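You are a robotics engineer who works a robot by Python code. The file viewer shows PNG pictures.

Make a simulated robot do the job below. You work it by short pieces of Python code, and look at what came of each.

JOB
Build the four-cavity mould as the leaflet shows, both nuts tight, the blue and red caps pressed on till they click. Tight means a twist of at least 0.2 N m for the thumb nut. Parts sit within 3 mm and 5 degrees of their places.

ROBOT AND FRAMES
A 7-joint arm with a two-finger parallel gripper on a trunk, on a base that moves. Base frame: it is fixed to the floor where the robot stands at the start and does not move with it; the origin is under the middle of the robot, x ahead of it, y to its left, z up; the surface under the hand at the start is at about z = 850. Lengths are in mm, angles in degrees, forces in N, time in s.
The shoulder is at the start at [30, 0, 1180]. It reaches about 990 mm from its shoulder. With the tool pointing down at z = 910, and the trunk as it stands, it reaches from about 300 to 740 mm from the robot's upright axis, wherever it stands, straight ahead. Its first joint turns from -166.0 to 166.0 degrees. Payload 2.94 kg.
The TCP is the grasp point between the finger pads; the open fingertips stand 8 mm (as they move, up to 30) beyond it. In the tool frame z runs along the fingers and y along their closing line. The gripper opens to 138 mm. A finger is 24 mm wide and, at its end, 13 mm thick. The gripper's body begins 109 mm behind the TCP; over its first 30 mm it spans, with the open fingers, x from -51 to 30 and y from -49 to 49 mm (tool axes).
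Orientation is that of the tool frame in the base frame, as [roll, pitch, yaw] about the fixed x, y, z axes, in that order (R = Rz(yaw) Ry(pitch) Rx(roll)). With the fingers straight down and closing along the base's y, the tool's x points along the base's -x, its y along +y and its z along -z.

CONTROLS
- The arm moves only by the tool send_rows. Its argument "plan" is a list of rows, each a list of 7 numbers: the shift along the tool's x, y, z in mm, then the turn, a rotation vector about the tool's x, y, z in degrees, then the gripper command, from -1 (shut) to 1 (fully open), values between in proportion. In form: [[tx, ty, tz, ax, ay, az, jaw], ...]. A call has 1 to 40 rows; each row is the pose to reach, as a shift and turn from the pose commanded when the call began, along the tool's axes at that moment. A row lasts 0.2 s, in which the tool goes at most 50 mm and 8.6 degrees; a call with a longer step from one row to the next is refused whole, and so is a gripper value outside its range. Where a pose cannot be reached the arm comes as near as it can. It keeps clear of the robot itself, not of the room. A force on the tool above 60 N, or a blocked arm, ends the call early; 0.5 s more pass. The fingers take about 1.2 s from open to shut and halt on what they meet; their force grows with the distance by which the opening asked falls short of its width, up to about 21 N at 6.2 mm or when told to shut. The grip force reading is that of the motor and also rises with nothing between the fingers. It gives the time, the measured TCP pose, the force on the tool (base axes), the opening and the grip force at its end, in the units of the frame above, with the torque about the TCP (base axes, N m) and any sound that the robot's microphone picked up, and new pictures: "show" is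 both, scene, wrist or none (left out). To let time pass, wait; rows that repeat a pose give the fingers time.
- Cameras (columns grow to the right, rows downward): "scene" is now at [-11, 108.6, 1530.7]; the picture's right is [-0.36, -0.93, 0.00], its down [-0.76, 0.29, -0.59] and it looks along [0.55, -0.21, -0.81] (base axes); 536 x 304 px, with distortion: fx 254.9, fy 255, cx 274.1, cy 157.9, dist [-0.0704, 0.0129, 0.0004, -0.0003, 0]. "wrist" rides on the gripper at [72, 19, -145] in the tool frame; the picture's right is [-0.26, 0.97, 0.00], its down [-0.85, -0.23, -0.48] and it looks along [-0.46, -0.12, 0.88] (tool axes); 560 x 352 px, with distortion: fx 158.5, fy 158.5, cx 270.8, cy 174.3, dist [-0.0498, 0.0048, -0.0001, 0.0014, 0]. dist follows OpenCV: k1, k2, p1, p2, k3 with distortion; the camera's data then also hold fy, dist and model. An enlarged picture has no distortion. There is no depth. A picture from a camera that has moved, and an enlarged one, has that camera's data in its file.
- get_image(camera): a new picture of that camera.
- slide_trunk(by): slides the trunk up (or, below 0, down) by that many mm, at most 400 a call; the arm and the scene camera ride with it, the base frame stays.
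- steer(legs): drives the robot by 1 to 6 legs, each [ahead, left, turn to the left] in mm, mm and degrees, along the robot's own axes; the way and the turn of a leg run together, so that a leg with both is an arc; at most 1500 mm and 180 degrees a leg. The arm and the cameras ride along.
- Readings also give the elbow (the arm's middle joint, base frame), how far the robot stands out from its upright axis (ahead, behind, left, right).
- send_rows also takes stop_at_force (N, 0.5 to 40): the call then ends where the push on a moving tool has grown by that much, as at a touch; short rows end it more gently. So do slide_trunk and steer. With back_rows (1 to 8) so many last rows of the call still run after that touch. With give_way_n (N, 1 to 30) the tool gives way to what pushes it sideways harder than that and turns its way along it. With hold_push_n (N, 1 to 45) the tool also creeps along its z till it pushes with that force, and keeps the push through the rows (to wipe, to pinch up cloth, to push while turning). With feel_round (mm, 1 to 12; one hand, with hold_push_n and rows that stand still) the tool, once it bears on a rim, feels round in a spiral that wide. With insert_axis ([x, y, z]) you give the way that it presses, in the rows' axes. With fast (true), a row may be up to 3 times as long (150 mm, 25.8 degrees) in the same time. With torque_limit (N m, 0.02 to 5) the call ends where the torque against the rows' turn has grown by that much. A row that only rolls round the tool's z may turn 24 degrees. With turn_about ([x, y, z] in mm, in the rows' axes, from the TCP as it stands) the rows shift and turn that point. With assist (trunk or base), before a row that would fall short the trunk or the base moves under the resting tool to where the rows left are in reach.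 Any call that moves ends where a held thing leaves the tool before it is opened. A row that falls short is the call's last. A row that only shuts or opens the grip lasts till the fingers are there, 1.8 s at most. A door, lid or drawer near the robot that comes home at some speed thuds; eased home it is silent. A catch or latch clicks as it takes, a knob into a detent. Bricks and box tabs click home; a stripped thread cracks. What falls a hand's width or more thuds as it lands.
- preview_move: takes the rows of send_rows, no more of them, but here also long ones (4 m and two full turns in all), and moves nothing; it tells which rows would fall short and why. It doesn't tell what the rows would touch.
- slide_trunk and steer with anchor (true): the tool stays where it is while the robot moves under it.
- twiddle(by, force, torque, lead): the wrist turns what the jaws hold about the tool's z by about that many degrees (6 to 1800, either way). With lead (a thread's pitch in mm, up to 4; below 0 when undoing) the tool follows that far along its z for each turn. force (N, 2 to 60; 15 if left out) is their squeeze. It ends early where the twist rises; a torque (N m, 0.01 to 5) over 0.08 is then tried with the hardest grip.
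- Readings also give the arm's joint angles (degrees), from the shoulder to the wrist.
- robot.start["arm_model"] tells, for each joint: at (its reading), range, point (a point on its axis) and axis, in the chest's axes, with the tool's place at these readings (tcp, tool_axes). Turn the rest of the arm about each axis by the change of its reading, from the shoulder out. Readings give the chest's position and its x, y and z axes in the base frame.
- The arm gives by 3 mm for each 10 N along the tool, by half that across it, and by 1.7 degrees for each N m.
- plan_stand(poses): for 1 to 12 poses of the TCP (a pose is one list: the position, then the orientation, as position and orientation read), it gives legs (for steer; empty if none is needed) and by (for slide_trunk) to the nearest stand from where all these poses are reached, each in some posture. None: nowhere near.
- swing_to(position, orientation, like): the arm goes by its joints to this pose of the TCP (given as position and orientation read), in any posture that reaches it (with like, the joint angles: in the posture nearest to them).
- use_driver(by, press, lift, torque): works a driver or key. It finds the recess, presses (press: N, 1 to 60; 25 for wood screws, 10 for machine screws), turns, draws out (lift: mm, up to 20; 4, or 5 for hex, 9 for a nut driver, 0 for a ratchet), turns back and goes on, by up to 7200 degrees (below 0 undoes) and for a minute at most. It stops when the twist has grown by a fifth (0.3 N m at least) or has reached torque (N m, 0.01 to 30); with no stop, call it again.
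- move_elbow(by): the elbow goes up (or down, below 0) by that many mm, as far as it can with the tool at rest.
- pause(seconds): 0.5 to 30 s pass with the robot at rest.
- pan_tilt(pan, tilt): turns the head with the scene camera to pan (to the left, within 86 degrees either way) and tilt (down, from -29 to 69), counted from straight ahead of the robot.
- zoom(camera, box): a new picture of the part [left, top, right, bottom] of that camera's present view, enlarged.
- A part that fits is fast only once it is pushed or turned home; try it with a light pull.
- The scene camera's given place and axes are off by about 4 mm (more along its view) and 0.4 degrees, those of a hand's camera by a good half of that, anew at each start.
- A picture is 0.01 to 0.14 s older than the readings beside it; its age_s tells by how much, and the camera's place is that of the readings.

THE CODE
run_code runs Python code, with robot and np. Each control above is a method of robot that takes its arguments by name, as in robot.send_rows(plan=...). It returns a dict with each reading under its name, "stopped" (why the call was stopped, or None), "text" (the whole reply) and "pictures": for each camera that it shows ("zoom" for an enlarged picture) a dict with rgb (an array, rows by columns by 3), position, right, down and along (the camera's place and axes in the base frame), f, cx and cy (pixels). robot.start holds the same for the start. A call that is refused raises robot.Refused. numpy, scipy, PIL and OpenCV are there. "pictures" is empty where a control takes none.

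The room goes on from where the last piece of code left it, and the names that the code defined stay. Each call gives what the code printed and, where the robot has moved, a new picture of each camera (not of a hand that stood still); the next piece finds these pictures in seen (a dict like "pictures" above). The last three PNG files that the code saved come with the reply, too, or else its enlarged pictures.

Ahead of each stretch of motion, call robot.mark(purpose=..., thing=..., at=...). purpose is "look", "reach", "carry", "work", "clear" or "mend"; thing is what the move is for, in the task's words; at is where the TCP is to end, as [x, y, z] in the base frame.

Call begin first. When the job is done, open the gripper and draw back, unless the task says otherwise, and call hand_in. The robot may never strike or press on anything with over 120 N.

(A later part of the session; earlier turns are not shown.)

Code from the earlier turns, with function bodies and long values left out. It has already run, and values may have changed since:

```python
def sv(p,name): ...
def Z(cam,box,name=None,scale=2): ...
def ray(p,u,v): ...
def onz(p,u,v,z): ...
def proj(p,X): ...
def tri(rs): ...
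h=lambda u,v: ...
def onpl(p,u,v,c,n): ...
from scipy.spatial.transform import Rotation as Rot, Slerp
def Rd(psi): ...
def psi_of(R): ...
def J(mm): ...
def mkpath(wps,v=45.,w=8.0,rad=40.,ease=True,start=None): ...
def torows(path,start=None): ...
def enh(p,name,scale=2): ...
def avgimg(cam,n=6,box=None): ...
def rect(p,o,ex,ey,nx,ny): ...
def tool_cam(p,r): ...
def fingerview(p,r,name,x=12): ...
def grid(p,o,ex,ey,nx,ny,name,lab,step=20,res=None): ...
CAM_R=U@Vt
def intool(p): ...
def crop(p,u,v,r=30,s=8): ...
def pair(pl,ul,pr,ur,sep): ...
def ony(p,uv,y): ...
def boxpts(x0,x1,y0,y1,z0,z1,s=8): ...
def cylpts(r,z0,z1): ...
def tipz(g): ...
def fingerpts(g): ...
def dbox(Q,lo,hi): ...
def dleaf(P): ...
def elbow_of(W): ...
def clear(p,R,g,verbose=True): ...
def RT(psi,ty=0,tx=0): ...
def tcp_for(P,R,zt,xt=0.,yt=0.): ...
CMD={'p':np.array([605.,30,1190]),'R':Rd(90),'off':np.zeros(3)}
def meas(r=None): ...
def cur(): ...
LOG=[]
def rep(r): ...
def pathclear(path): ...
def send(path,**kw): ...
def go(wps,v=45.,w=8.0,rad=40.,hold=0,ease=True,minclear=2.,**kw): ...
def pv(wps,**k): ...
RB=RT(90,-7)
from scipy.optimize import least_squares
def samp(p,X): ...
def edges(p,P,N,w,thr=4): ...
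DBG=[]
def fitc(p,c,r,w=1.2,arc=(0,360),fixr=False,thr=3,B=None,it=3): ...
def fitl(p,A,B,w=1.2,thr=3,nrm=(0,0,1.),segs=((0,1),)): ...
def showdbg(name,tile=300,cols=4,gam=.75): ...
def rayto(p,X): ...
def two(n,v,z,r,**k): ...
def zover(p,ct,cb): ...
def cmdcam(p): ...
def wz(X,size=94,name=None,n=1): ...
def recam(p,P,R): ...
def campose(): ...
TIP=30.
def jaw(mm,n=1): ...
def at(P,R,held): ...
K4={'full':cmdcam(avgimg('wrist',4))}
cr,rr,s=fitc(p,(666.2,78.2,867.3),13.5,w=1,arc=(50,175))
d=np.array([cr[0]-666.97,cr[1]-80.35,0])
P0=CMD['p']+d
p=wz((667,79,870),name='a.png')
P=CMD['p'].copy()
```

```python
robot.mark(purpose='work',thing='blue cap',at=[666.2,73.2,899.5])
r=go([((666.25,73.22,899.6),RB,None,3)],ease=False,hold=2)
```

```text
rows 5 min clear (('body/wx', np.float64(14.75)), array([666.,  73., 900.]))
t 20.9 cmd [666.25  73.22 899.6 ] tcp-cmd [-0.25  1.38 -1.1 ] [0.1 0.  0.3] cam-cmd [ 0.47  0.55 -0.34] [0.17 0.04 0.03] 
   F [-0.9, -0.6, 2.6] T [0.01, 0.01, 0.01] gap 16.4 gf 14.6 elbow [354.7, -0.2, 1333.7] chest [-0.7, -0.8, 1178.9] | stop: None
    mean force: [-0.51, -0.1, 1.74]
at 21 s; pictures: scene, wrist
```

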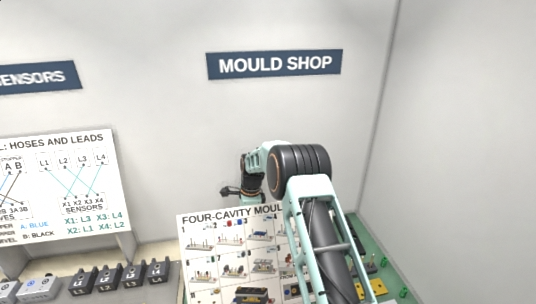

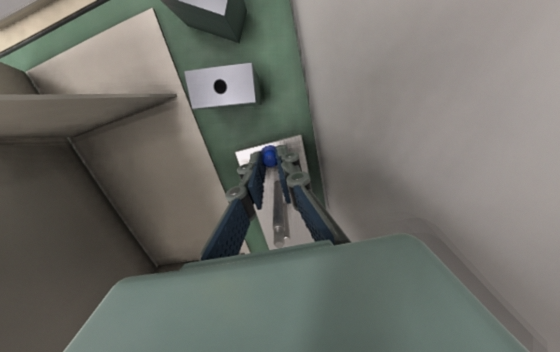

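```python
robot.mark(purpose='clear',thing='blue cap',at=[660,85,1000])
r=jaw(27)
hov=tcp_for((316.5,249,905),RB,TIP)
robot.mark(purpose='reach',thing='red cap',at=list(map(float,tcp_for((316.5,249,855),RB,TIP))))
wp=[((666,76,1000),RB,None),((630,120,1190),RB,None),((470,200,1190),RB,None),((330,240,1020),RB,None),(hov,RB,None,35)]
r=go(wp,rad=50)
K5={'full':cmdcam(avgimg('wrist',2))}
K5['cap']=wz((316,250,860),name='a.png')
```

```text
t 21.5 cmd [666.25  73.22 899.6 ] tcp-cmd [ 0.15 -0.82 -0.8 ] [0.3 0.  0.1] cam-cmd [ 1.3   1.16 -0.92] [0.18 0.14 0.12] 
   F [-0.1, -0.7, 0.4] T [0.0, 0.02, 0.01] gap 26.6 gf 0.1 elbow [360.1, 3.1, 1332.2] chest [-0.5, -0.8, 1179.0] | stop: None
    mean force: [0.28, 0.04, 0.85]
rows 20 min clear (('body/wx', np.float64(14.776789693099431)), array([666.,  74., 910.]))
t 26.0 cmd [316.5  245.34 934.78] tcp-cmd [-1.2   0.66 -0.08] [0.2 0.  0.2] cam-cmd [-0.64  1.07 -0.96] [0.12 0.04 0.07] 
   F [0.1, 0.9, 0.7] T [-0.01, 0.0, -0.01] gap 26.6 gf 0.0 elbow [184.8, 72.4, 1498.0] chest [-0.2, -0.3, 1180.0] | stop: None
at 26 s; pictures: scene, wrist, a.png
```

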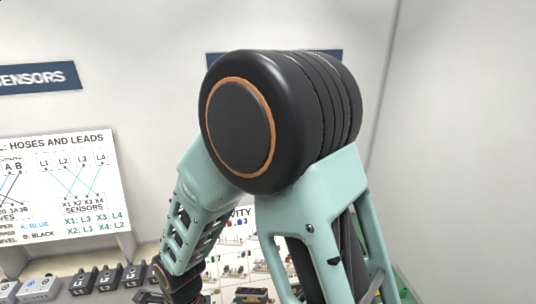

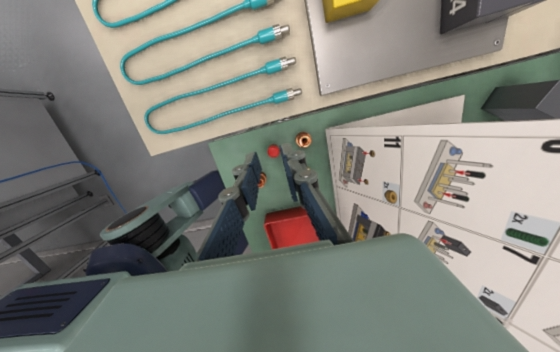

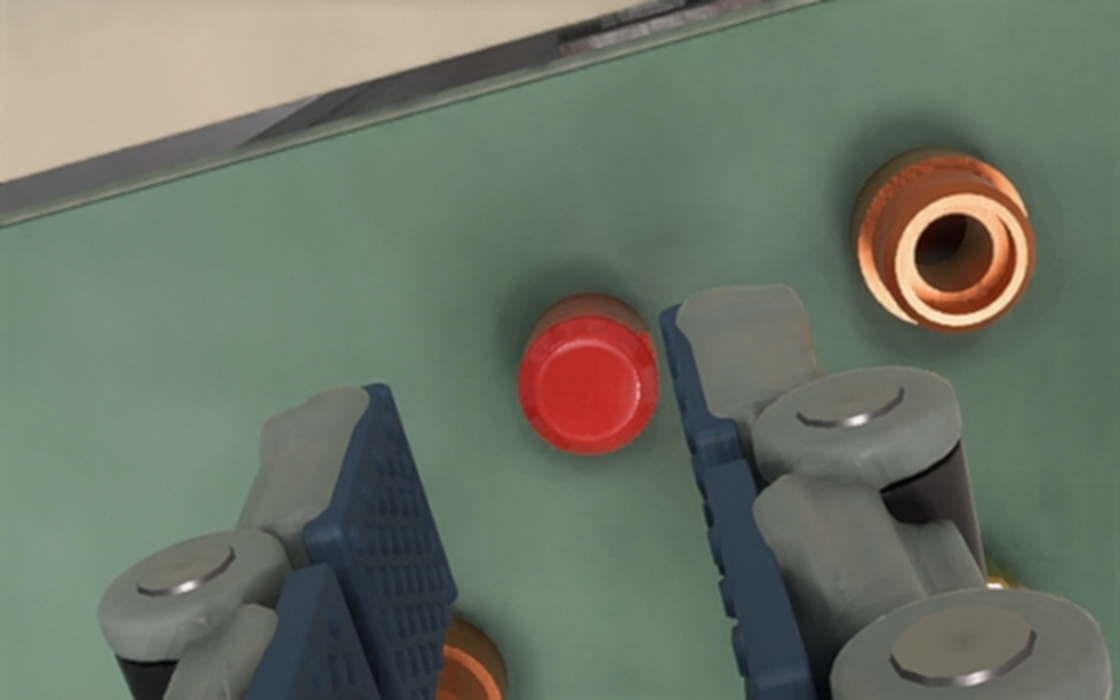

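```python
p=K5['cap'];ct,rt,s=fitc(p,onz(p,*h(587,388),867),6.3,w=1.);print(ct,rt,s)
ca,ra,s=fitc(p,onz(p,*h(963,262),872.5),8,w=.6,arc=(-100,60));print('bushA',ca,ra,s);DBG.clear()
tg=tcp_for((ct[0],ct[1]-0.6,855.5),RB,TIP)
r=go([(tg+[0,0,10],RB,None,30),(tg,RB,None,15),(tg,RB,8)],hold=3,rad=0)
p=wz(ct,name='a.png',n=2);ct,rt,s=fitc(p,(ct[0],ct[1],866.8),6.3,w=1.);print(ct,rt,s);DBG.clear()
HELD=CMD['R'].T@(ct-CMD['p']);capbot=CMD['R'].T@(ct-[0,0,16.3]-CMD['p']);print(HELD)
```

```text
[318.39 246.32 867.  ] 6.251852831173365 n90/90 mad0.04
bushA [363.33 251.78 872.5 ] 8.435340214610743 n39/40 mad0.03
rows 8 min clear (('fing/leaf', np.float64(44.21688277549413)), array([318., 242., 887.]))
t 27.9 cmd [318.39 242.07 885.28] tcp-cmd [0.21 1.43 0.32] [0.2  0.1  0.21] cam-cmd [0.09 0.08 0.1 ] [0.31 0.17 0.05] 
   F [-0.7, 0.2, 3.6] T [0.05, 0.03, 0.01] gap 16.8 gf 20.0 elbow [219.4, 95.9, 1475.2] chest [-0.4, -0.4, 1180.0] | stop: None
    mean force: [-0.25, 0.02, 3.83]
[318.23 246.44 866.8 ] 6.190597956534527 n66/90 mad0.11
[ 2.09 -0.16 18.87]
at 28 s; pictures: scene, wrist, a.png
```

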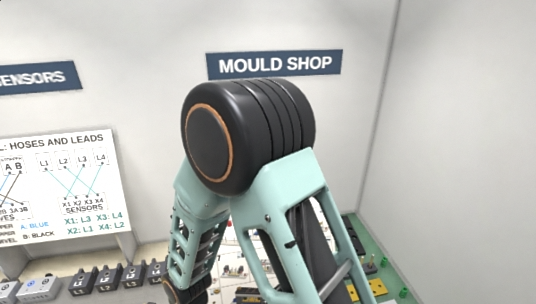

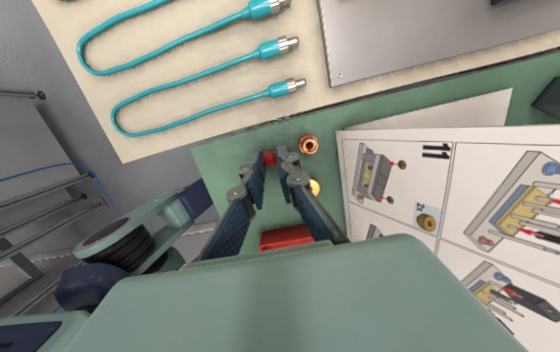

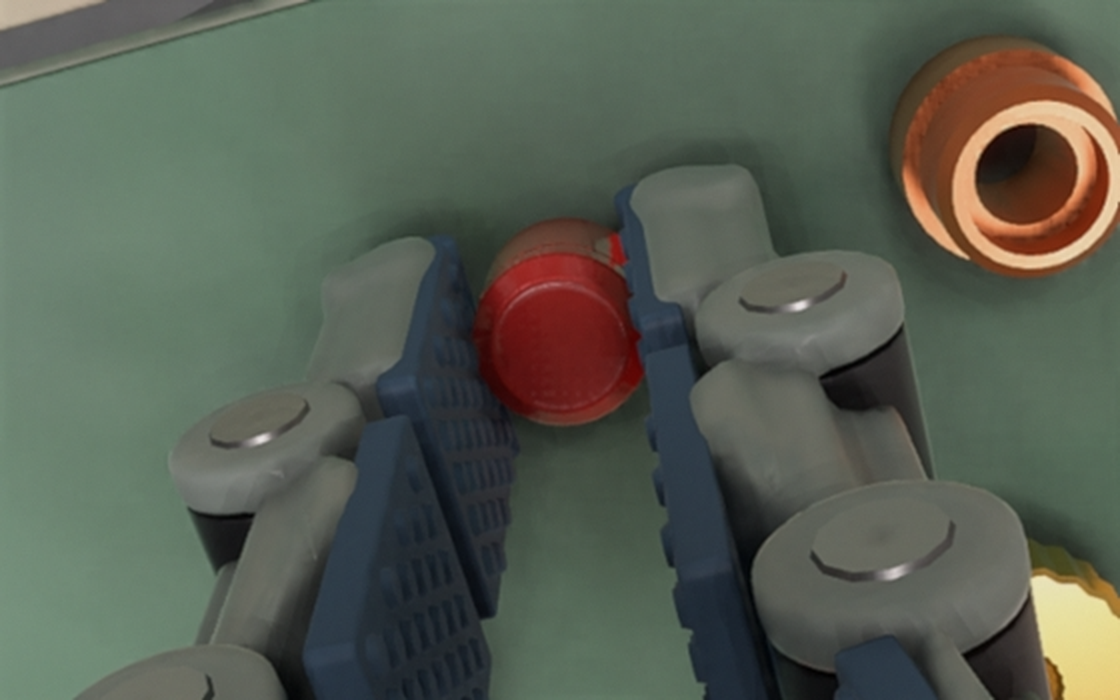

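```python
robot.mark(purpose='carry',thing='red cap',at=[667,-158,899])
wp=[((322,238,1010),RB,None),((470,100,1195),RB,None),((625,-80,1195),RB,None),((660,-135,1120),RB,None)]
r=go(wp,rad=60)
K6={'full':cmdcam(avgimg('wrist',2))}
K6['a']=wz((667,60,900),name='a.png',n=2)
K6['b']=wz((667,-70,900),name='b.png',n=2)
K6['all']=wz((667,-30,900),200,name='c.png')
```

```text
rows 18 min clear (('body/wx', np.float64(21.0)), array([ 660., -135., 1120.]))
t 32.0 cmd [ 660. -135. 1120.] tcp-cmd [-0.2 -0.5 -0.1] [0.2  0.1  0.21] cam-cmd [ 0.9   0.01 -0.91] [0.31 0.19 0.1 ] 
   F [0.2, 0.7, -0.1] T [0.01, 0.02, 0.01] gap 16.8 gf 19.4 elbow [316.9, -83.3, 1381.1] chest [-0.1, 1.2, 1180.5] | stop: None
at 32 s; pictures: scene, wrist, a.png, b.png, c.png
```

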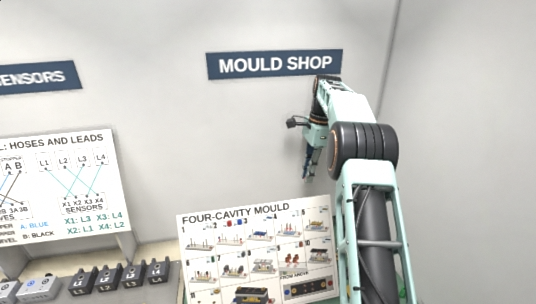

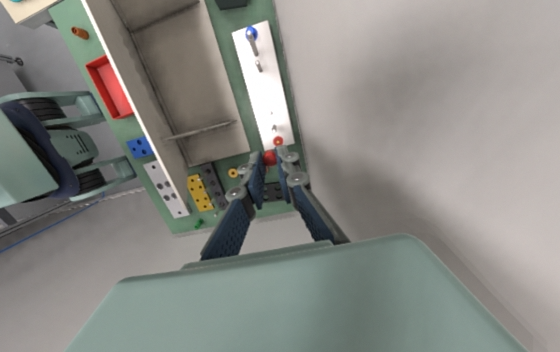

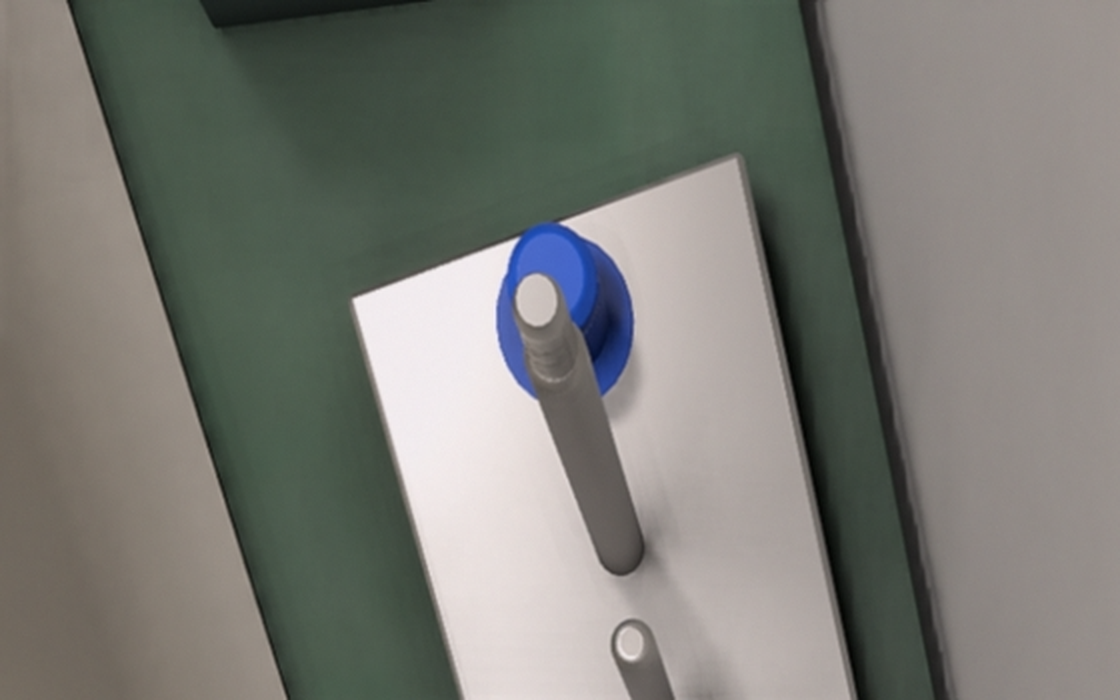

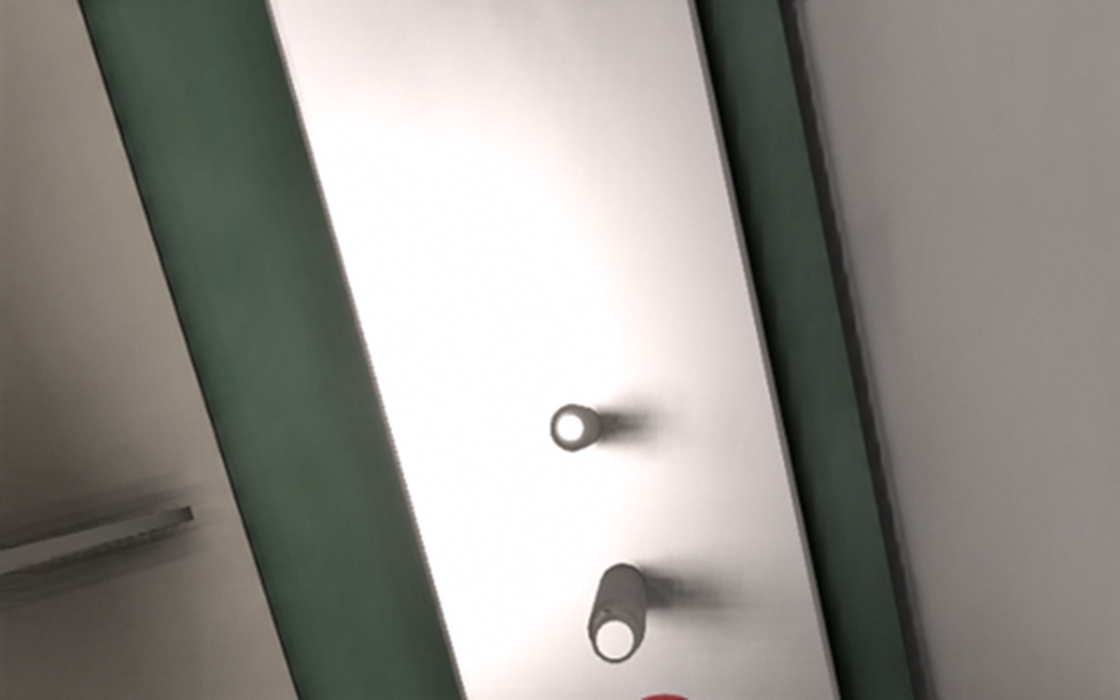

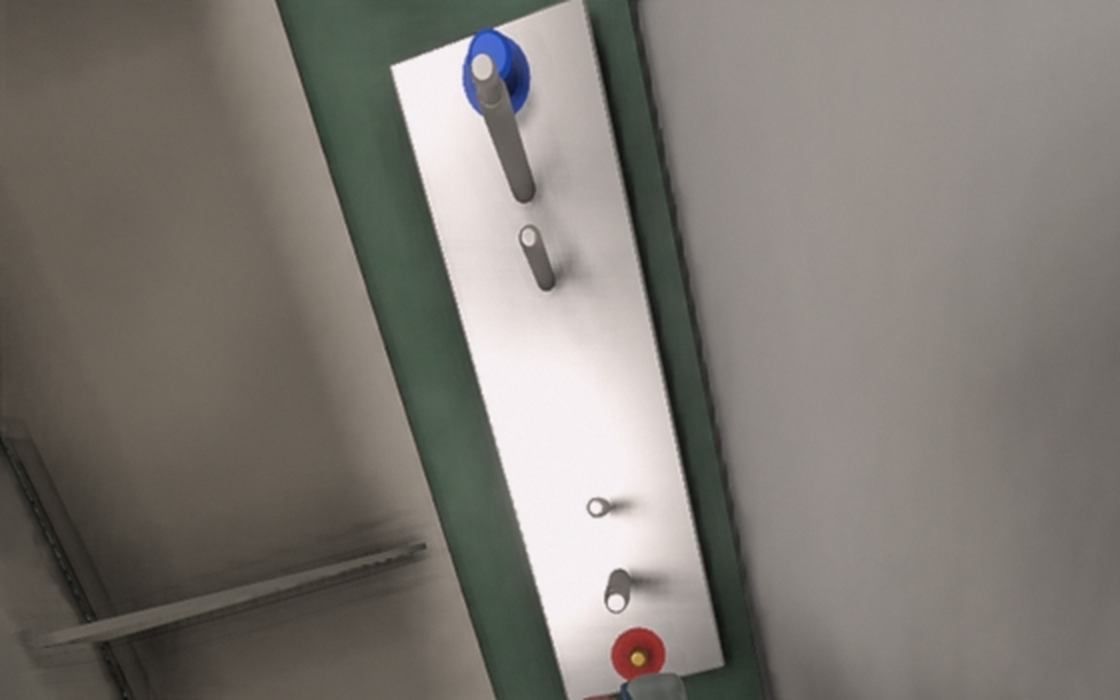

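```python
K6['r']=wz((667,-140,880),n=2);K6['g']=wz((667,10,890),n=2)
a,b,c,g=K6['a'],K6['b'],K6['r'],K6['g'];al=K6['all'];ZB=866
res={}
res['ringB']=fitc(a,onz(a,*h(565,318),ZB),13.5,arc=[(-60,40),(165,230)],w=1.2)
res['ringR']=fitc(c,onz(al,*h(638,654),ZB),13.5,arc=(-40,220),w=1.5)
res['postB']=fitc(a,onz(a,*h(536,299),962),3,w=.8)
res['postR']=fitc(b,onz(b,*h(614,638),962),3,w=.8)
res['guideB']=fitc(a,onz(a,*h(629,642),922),2.2,w=.6)
res['guideR']=fitc(b,onz(b,*h(570,427),922),2.2,w=.6)
res['footB']=fitc(a,onz(a,*h(620,550),ZB),5,w=1,arc=(190,350))
res['gfootB']=fitc(g,onz(al,*h(546,282),ZB),4,w=1,arc=(190,350))
res['footR']=fitc(b,onz(b,*h(623,588),ZB),5,w=1,arc=(30,170))
res['capB']=fitc(a,onz(a,*h(550,265),882.3),6.3,w=1,arc=(-30,170))
for k,v in res.items(): print(k,v)
print(a['position'])
print(fitl(al,(627,85,ZB-1),(627,-155,ZB-1),w=3),fitl(al,(707,85,ZB-1),(707,-155,ZB-1),w=3))
showdbg('a.png')
```

```text
ringB (array([667.24,  79.92, 866.  ]), 13.428305675305829, 'n42/42 mad0.02')
ringR (array([ 666.3 , -152.98,  866.  ]), 13.422458078976458, 'n65/65 mad0.03')
postB (array([666.76,  44.78, 962.  ]), 3.037905595912884, 'n90/90 mad0.01')
postR (array([ 666.1 , -115.86,  962.  ]), 3.0589308424339374, 'n90/90 mad0.01')
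guideB (array([666.28,  11.28, 922.  ]), 2.492292170136105, 'n90/90 mad0.04')
guideR (array([665.96, -82.27, 922.  ]), 2.3493605379277644, 'n90/90 mad0.04')
footB (array([667.18,  42.88, 866.  ]), 5.021075574181262, 'n40/40 mad0.01')
gfootB (array([666.93,   9.84, 866.  ]), 4.048358052316868, 'n40/40 mad0.01')
footR (array([ 666.42, -116.06,  866.  ]), 5.114509955631454, 'n35/35 mad0.02')
capB (array([666.62,  81.32, 882.3 ]), 6.88884843487903, 'n47/50 mad0.09')
[ 679.    -83.31 1270.12]
(array([627.58,  85.  , 865.  ]), array([ 626.71, -155.  ,  865.  ]), 'n40/40 mad0.06') (array([707.01,  85.  , 865.  ]), array([ 705.75, -155.  ,  865.  ]), 'n38/40 mad0.06')
at 32 s; pictures: a.png
```

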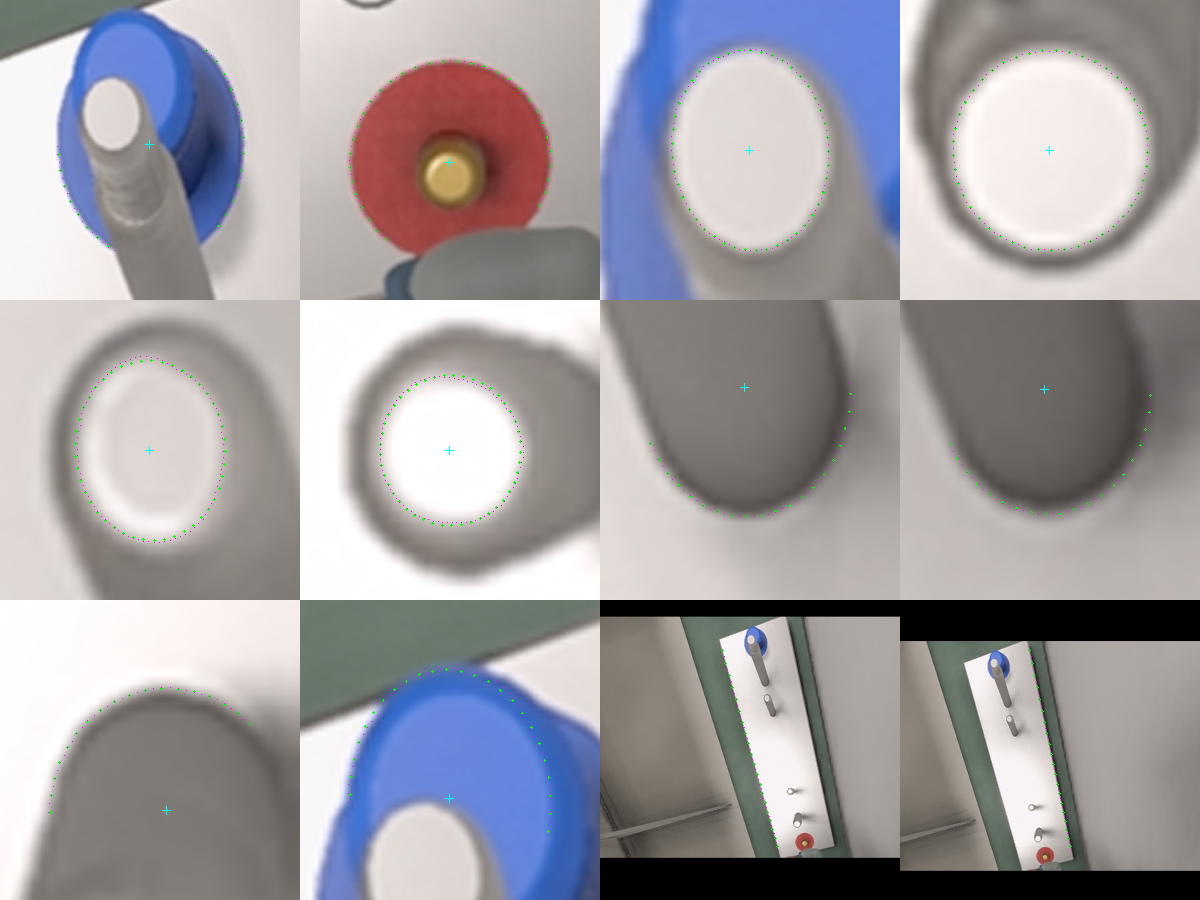

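```python
CAM_T=np.array([68.9,19,-141.0])
dR=Rot.from_rotvec([.21,.11,.13],degrees=True).as_matrix()
CMD['R']=dR@CMD['R'];RB2=CMD['R'].copy()
def est():
    L=LOG[-1];return (L['tcp'][0]+L['cam'][0])/2,CMD['R'].copy()
def cmdcam(p):
    q=dict(p);P,R=est();q['position']=P+R@CAM_T;q['right'],q['down'],q['along']=(R@CAM_R).T;q['cmd']=cur();q['pose']=(P,R);return q
# held cap again with the new camera place
P,R=est();zt=P[2]+(866.3-885.0)
p=wz(P+R@HELD,n=3,name='a.png')
top=onz(p,*proj(recam(p,P+R@(np.array([69.6,19,-142.7])-CAM_T),R),P+R@HELD)[0],zt)
c,rr,s=fitc(p,top,6.3,w=.8);print(c,rr,s);c2,rr,s=fitc(p,c-[0,0,2],8.6,w=.8,arc=(215,310));print(c2,rr,s)
HELD=R.T@(c-P);capbot=R.T@(c-[0,0,16.3]-P);print(HELD,capbot)
tg=at((666.3,-152.3,893),RB2,capbot)
r=go([(tg+[0,0,90],RB2,None),(tg,RB2,None,35)])
p=wz((666,-152,880),n=3,name='b.png');K7={'cap':p}
P,R=est();top=P+R@HELD
print('cap',top,fitc(p,top,6.3,w=.8),fitc(p,top-[0,0,2],8.6,w=.8,arc=(215,310)))
print('ring',fitc(p,(666.3,-152.3,866),13.4,w=2,arc=(55,165)))
showdbg('c.png',cols=5)
```

```text
[ 660.53 -130.76 1100.79] 6.238507948698215 n80/90 mad0.09
[ 660.52 -129.63 1098.79] 9.001897522057371 n21/24 mad0.04
[ 2.1   0.22 19.11] [ 0.05  0.26 35.28]
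rows 7 min clear (('body/wx', np.float64(14.418340295474763)), array([ 666., -157.,  962.]))
t 33.7 cmd [ 666.12 -156.78  928.  ] tcp-cmd [ 1.28 -1.22 -0.6 ] [-0.01 -0.01  0.08] cam-cmd [ 1.59 -1.4  -0.87] [ 0.02 -0.   -0.02] 
   F [-0.3, -0.7, -0.1] T [0.03, 0.02, 0.01] gap 16.8 gf 19.5 elbow [350.3, -101.1, 1317.1] chest [-0.2, 1.2, 1180.5] | stop: None
cap [ 667.73 -153.61  908.56] (array([ 667.7 , -153.5 ,  908.56]), 6.362059973098306, 'n59/90 mad0.12') (array([ 667.94, -152.73,  906.56]), 8.919407675248719, 'n24/24 mad0.06')
ring (array([ 666.28, -153.07,  866.  ]), 13.32858193933543, 'n27/28 mad0.03')
at 34 s; pictures: scene, wrist, a.png, b.png, c.png
```

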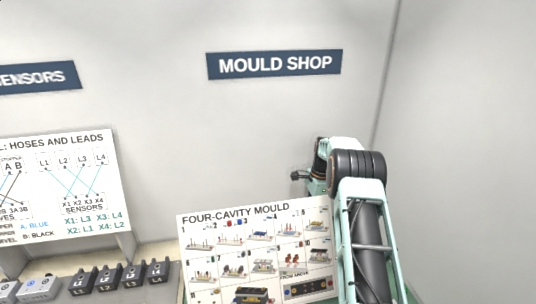

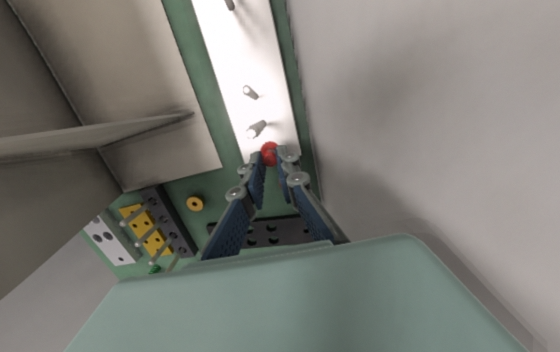

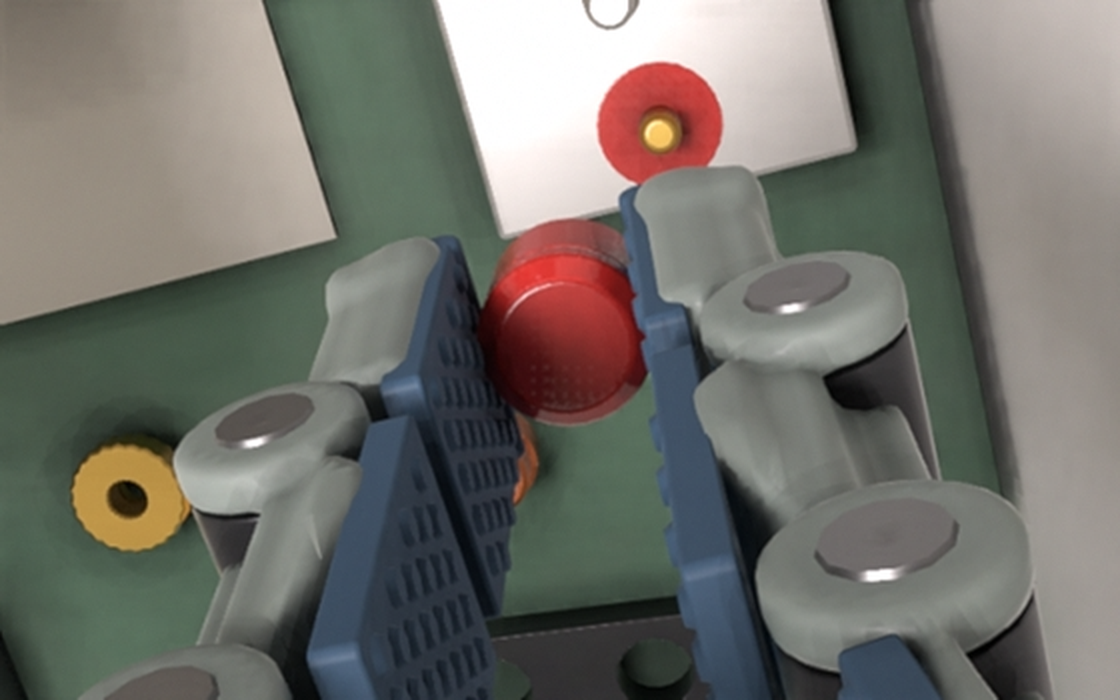

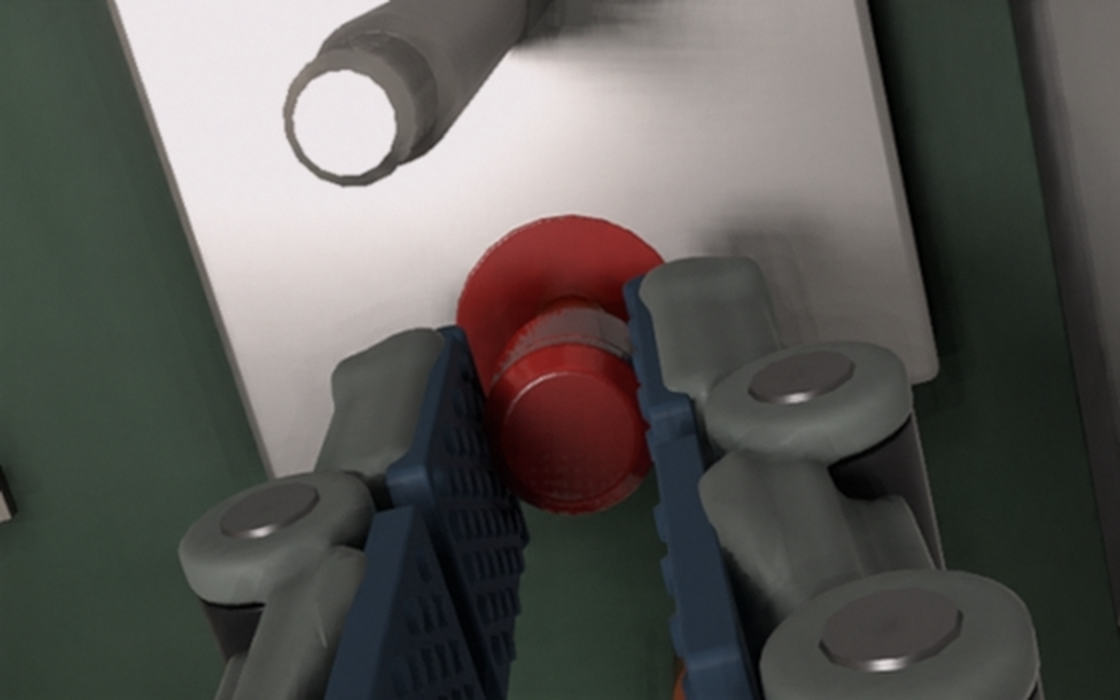

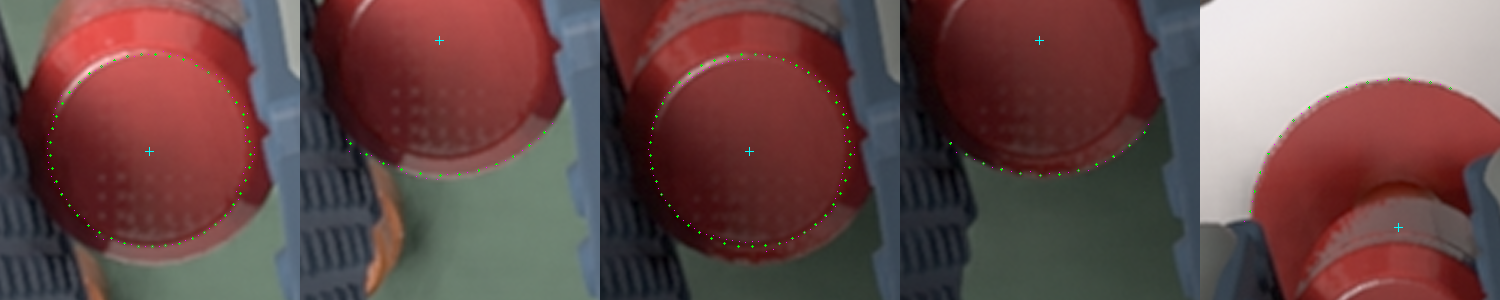

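```python
P0=CMD['p']+[-1.35,0.35,0]
robot.mark(purpose='work',thing='red cap',at=list(map(float,P0-[0,0,27])))
r=go([(P0-[0,0,9],RB2,None,5),((P0[0],P0[1],893.7),RB2,None,2.5)],ease=False,rad=3,stop_at_force=22)
p=wz((666,-152,870),name='a.png')
```

```text
rows 12 min clear (('body/wx', np.float64(15.15566155907402)), array([ 665., -157.,  923.]))
t 36.6 cmd [ 664.77 -156.43  893.7 ] tcp-cmd [ 0.43 -1.17  8.6 ] [ 0.09 -0.31  0.04] cam-cmd [ 0.89 -0.77  9.23] [ 0.05 -0.22 -0.06] 
   F [-1.6, 0.7, 16.1] T [0.07, 0.11, -0.01] gap 16.8 gf 19.2 elbow [354.6, -107.6, 1305.8] chest [-1.3, 0.3, 1181.6] | stop: None
    heard: snap
at 37 s; pictures: scene, wrist, a.png
```

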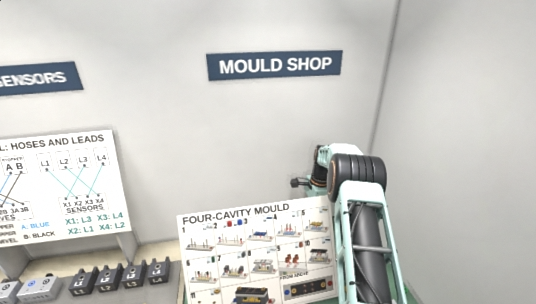

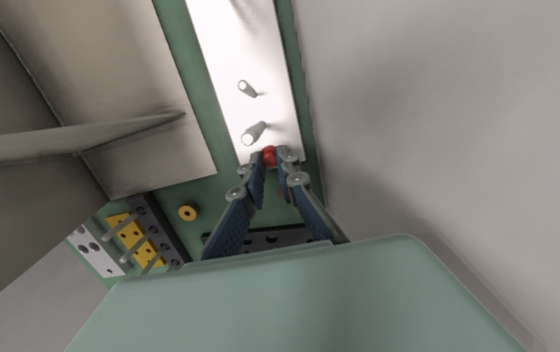

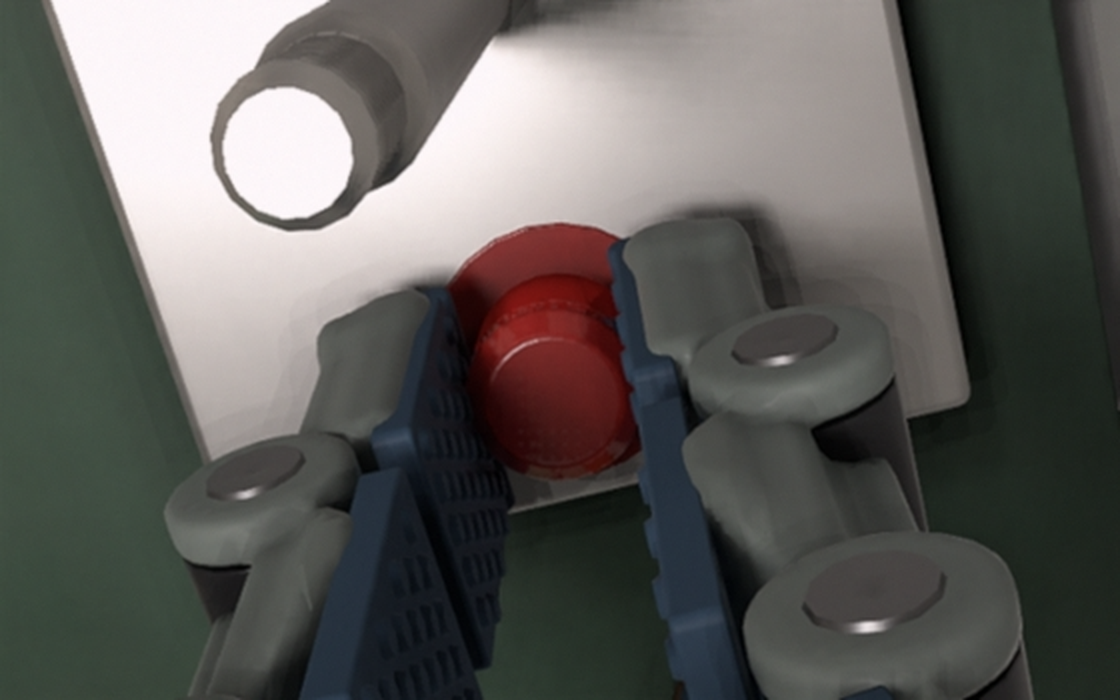

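```python
robot.mark(purpose='clear',thing='red cap',at=[664.8,-156.4,1000])
P=CMD['p'].copy();P[2]=903.0
r=go([(P,RB2,None,4),(P,RB2,27)],ease=False,rad=0,hold=2)
p=wz((666,-152,870),name='a.png',n=2)
cr=fitc(p,(666.3,-153,866),13.4,w=2,arc=(40,200));ct=fitc(p,(666.3,-153,882.3),6.3,w=1);print(cr,ct,zover(p,ct[0],cr[0]));DBG.clear()
```

```text
rows 6 min clear (('body/wx', np.float64(15.768340295474786)), array([ 665., -156.,  897.]))
t 38.1 cmd [ 664.77 -156.43  903.  ] tcp-cmd [ 0.33 -1.07 -0.7 ] [-0.31 -0.21 -0.24] cam-cmd [ 1.12 -0.18 -0.6 ] [-0.13 -0.2  -0.29] 
   F [0.0, -0.2, -0.6] T [0.0, -0.02, 0.02] gap 26.6 gf 0.2 elbow [353.1, -106.6, 1311.5] chest [0.0, 0.8, 1181.2] | stop: None
    mean force: [0.23, -0.13, 0.01]
(array([ 665.6 , -152.54,  866.  ]), 13.37230443695795, 'n40/40 mad0.03') (array([ 665.72, -153.12,  882.3 ]), 6.295753729196654, 'n66/90 mad0.14') [ 665.91 -152.67  883.94]
at 38 s; pictures: scene, wrist, a.png
```

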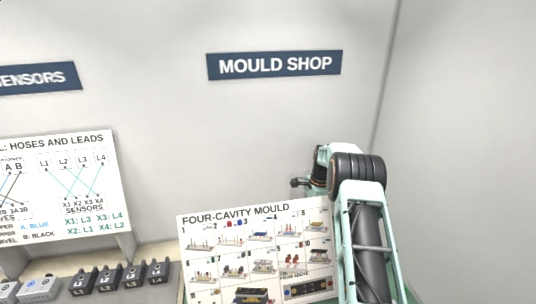

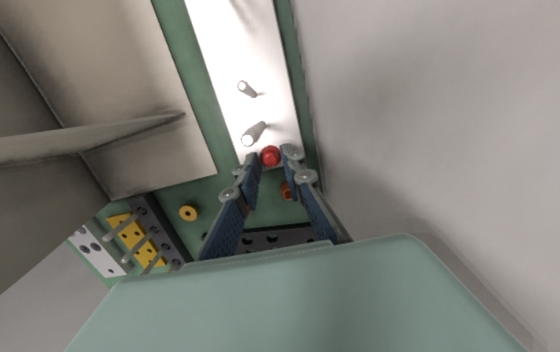

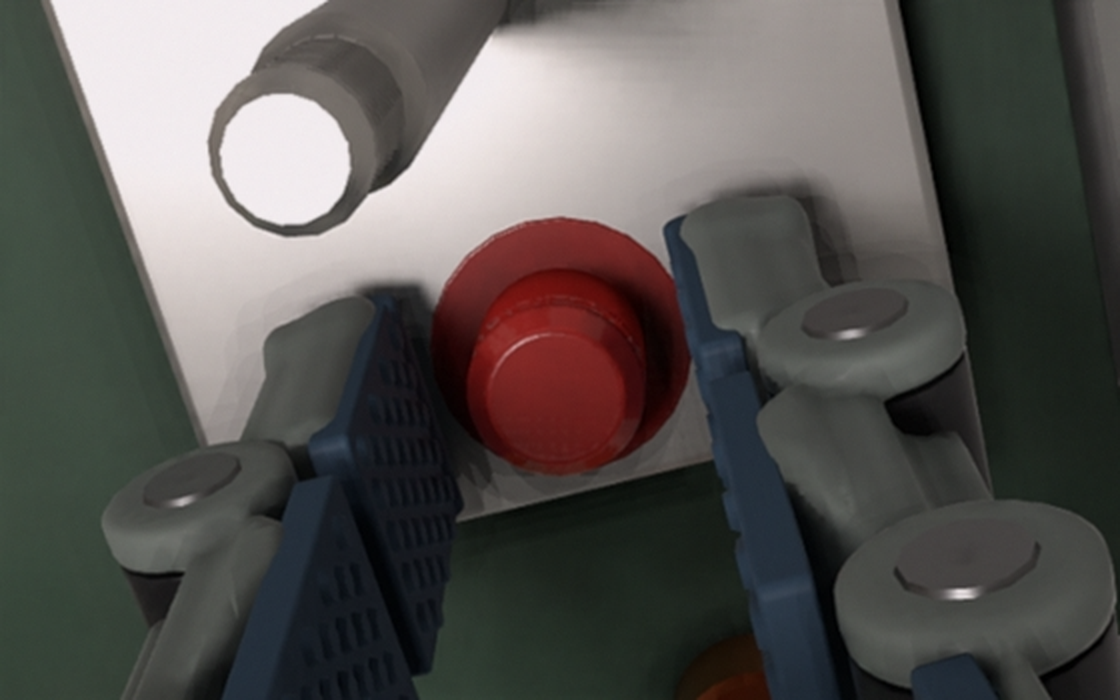

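```python
print(fitc(p,(665.6,-152.6,866),8.6,w=1,arc=(60,140),fixr=True));DBG.clear()
def est():
    L=LOG[-1];return (L['tcp'][0]+L['cam'][0])/2,Rot.from_matrix([L['tcp'][1],L['cam'][1]]).mean().as_matrix()
CMD['R']=Rot.from_rotvec([-.08,-.08,-.1],degrees=True).as_matrix()@CMD['R']
RP=Rd(178.6)
hov=tcp_for((316.5,-70.7,905),RP,TIP)
robot.mark(purpose='reach',thing='blue plate',at=[316.5,-70.7,881])
wp=[((662,-158,1010),CMD['R'],None),((640,-140,1190),Rd(92),None),((470,-100,1195),Rd(135),45),((335,-73,1030),RP,60),(hov,RP,None,35)]
r=go(wp,rad=50)
K8={'full':cmdcam(avgimg('wrist',2))}
K8['a']=wz((316,-71,858),150,name='a.png',n=2)
```

```text
(array([ 665.56, -152.84,  866.  ]), 8.6, 'n20/20 mad0.01')
rows 22 min clear (('body/wx', np.float64(16.394723590609374)), array([ 664., -157.,  914.]))
t 43.0 cmd [316.5 -70.7 935. ] tcp-cmd [-0.1 -0.9 -1.4] [-0.  -0.1 -0.3] cam-cmd [-1.    0.56 -1.22] [-0.05  0.03 -0.36] 
   F [0.1, 0.1, 1.4] T [0.0, 0.0, 0.03] gap 59.8 gf 0.1 elbow [150.9, -44.6, 1516.0] chest [-1.0, 1.0, 1179.3] | stop: None
at 43 s; pictures: scene, wrist, a.png
```

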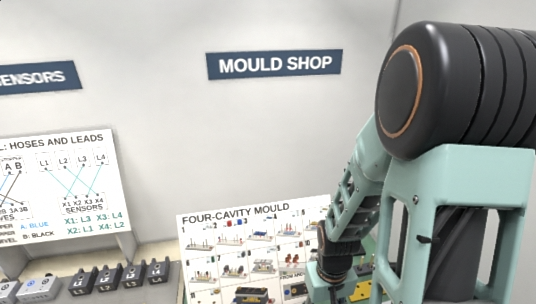

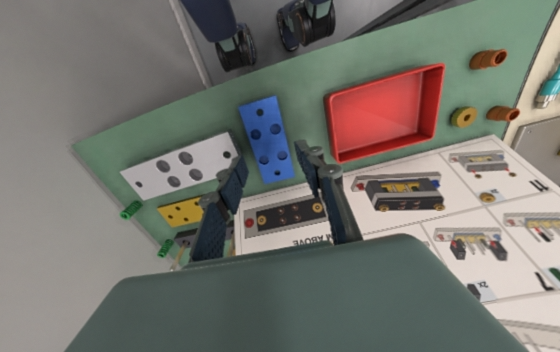

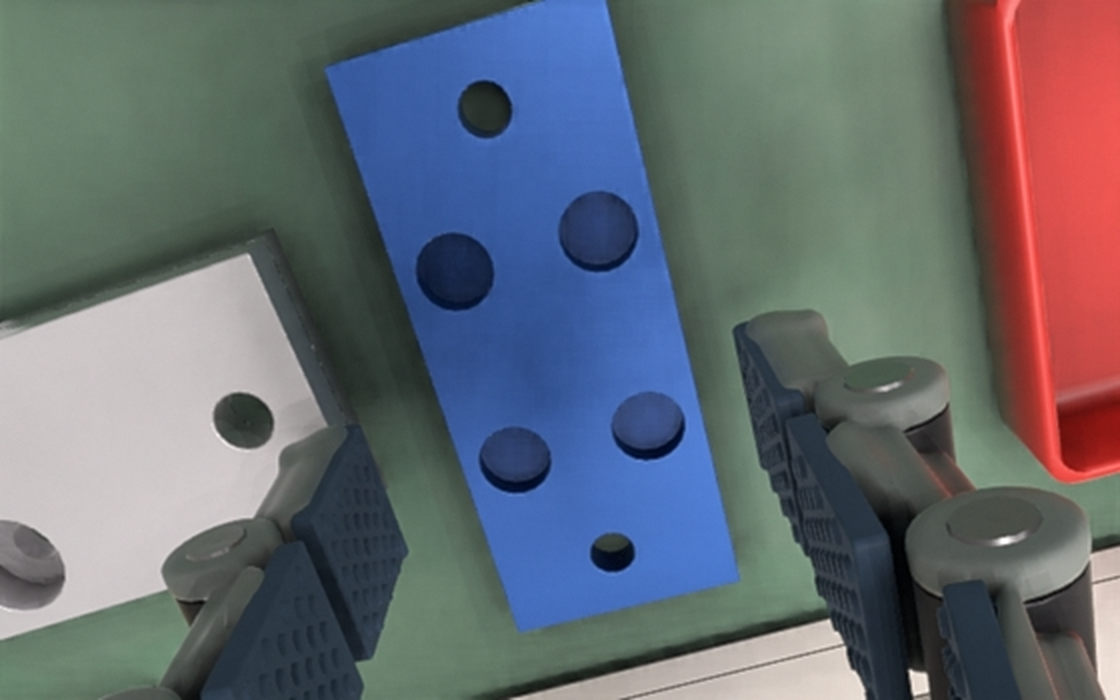

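```python
def Rz(a): return Rot.from_euler('z',a,degrees=True).as_matrix()
def solvepose(rays,pts,c0,a0,tilt=False,zfix=False):
    pts=np.array(pts,float)
    def T(x):
        R=Rot.from_rotvec([x[4],x[5],0],degrees=True).as_matrix()@Rz(x[3]);return R,x[:3]
    def f(x):
        R,c=T(x);X=pts@R.T+c
        e=[(o+d*(Xi[2]-o[2])/d[2]-Xi)[:2] for (o,d),Xi in zip(rays,X)]
        return np.concatenate(e+[np.array([x[4],x[5]])*(0.01 if tilt else 100),[(x[2]-c0[2])*(100 if zfix else 0.002)]])
    s=least_squares(f,[*c0,a0,0,0]);return s.x,np.round(s.fun[:-3].reshape(-1,2),2)
def fitmodel(model,c0,a0,w=1.5,pics=None,n=2,tilt=False,zfix=False,verbose=True):
    """model: list of (x,y,z,r,kwargs) in the part frame; zooms on each feature"""
    rays=[];pts=[]
    for m in model:
        X=np.array(c0,float)+Rz(a0)@np.array(m[:3],float);p=wz(X,n=n) if pics is None else pics
        c,r,s=fitc(p,X,m[3],**{'w':w,**(m[4] if len(m)>4 else {})})
        if verbose: print('  ',m[:3],c,round(r,2),s)
        rays.append(rayto(p,c));pts.append(m[:3])
    x,e=solvepose(rays,pts,np.array(c0,float),a0,tilt,zfix);print(' pose',x,'res',np.abs(e).max());return x,rays,pts
BLUE=[(46,0,0,4.7),(-46,0,0,4.7),(20,14,0,7.2),(20,-14,0,7.2),(-20,14,0,7.2),(-20,-14,0,7.2)]
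p=K8['a'];c0=(onz(p,*h(485,108),858)+onz(p,*h(612,552),858))/2;print(c0)
x,rays,pts=fitmodel(BLUE,c0,-1.4)
print(solvepose(rays,pts,c0,-1.4,tilt=True)[0])
# pocket floor and plate underside
p=wz(x[:3]+[46,0,0]);X=x[:3]+Rz(x[3])@[46,0,-8];print('under',fitc(p,X,4.7,arc=(-50,50),fixr=True),X)
p=wz(x[:3]+[20,14,0]);X=x[:3]+Rz(x[3])@[20,14,-4];print('floor',fitc(p,X,7.2,arc=(-50,50),fixr=True,w=1),X,p['position'])
showdbg('a.png')
```

```text
[314.67 -72.11 858.  ]
   (46, 0, 0) [360.73 -73.39 858.  ] 4.78 n90/90 mad0.02
   (-46, 0, 0) [269.01 -70.93 858.  ] 4.81 n90/90 mad0.02
   (20, 14, 0) [335.19 -58.72 858.  ] 7.42 n90/90 mad0.02
   (20, -14, 0) [334.47 -86.69 858.  ] 7.37 n90/90 mad0.02
   (-20, 14, 0) [295.31 -57.58 858.  ] 7.4 n90/90 mad0.02
   (-20, -14, 0) [294.64 -85.55 858.  ] 7.36 n90/90 mad0.02
 pose [315.07 -72.2  857.44  -1.55  -0.     0.  ] res 0.07
[315.02 -72.18 857.63  -1.58  -0.39   0.21]
under (array([360.28, -73.28, 849.44]), 4.7, 'n25/25 mad0.03') [361.05 -73.44 849.44]
floor (array([334.79, -58.7 , 853.44]), 7.2, 'n25/25 mad0.02') [335.44 -58.75 853.44] [ 247.57  -49.73 1074.64]
at 43 s; pictures: a.png
```

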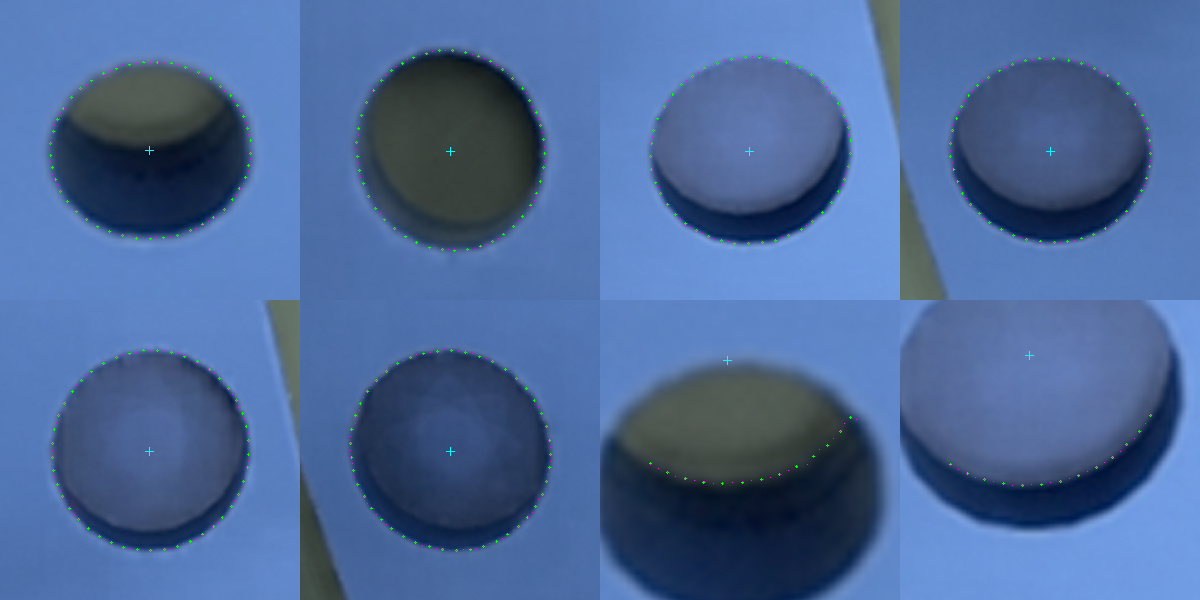

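```python
def aim(P,R):
    """commanded pose that should bring the measured pose to P,R"""
    Pe,Re=est();return CMD['p']+(np.array(P,float)-Pe),R@Re.T@CMD['R']
tg,Rt=aim((315.05,-72.2,879.8),Rd(180-1.56))
r=go([(tg+[0,0,10],Rt,None,30),(tg,Rt,None,12)],hold=1)
p=wz((315,-72,858),110,name='a.png')
```

```text
rows 6 min clear (('fing/leaf', np.float64(56.28332642019263)), array([316., -72., 881.]))
t 44.4 cmd [315.6  -72.03 881.11] tcp-cmd [-0.4  -0.17 -0.01] [-0.13 -0.03  0.13] cam-cmd [ 0.69  0.83 -1.17] [-0.14 -0.12  0.01] 
   F [0.6, 2.4, 1.8] T [-0.02, 0.0, 0.01] gap 59.4 gf 0.0 elbow [211.3, -59.7, 1490.4] chest [-1.0, 1.1, 1179.3] | stop: None
at 44 s; pictures: scene, wrist, a.png
```

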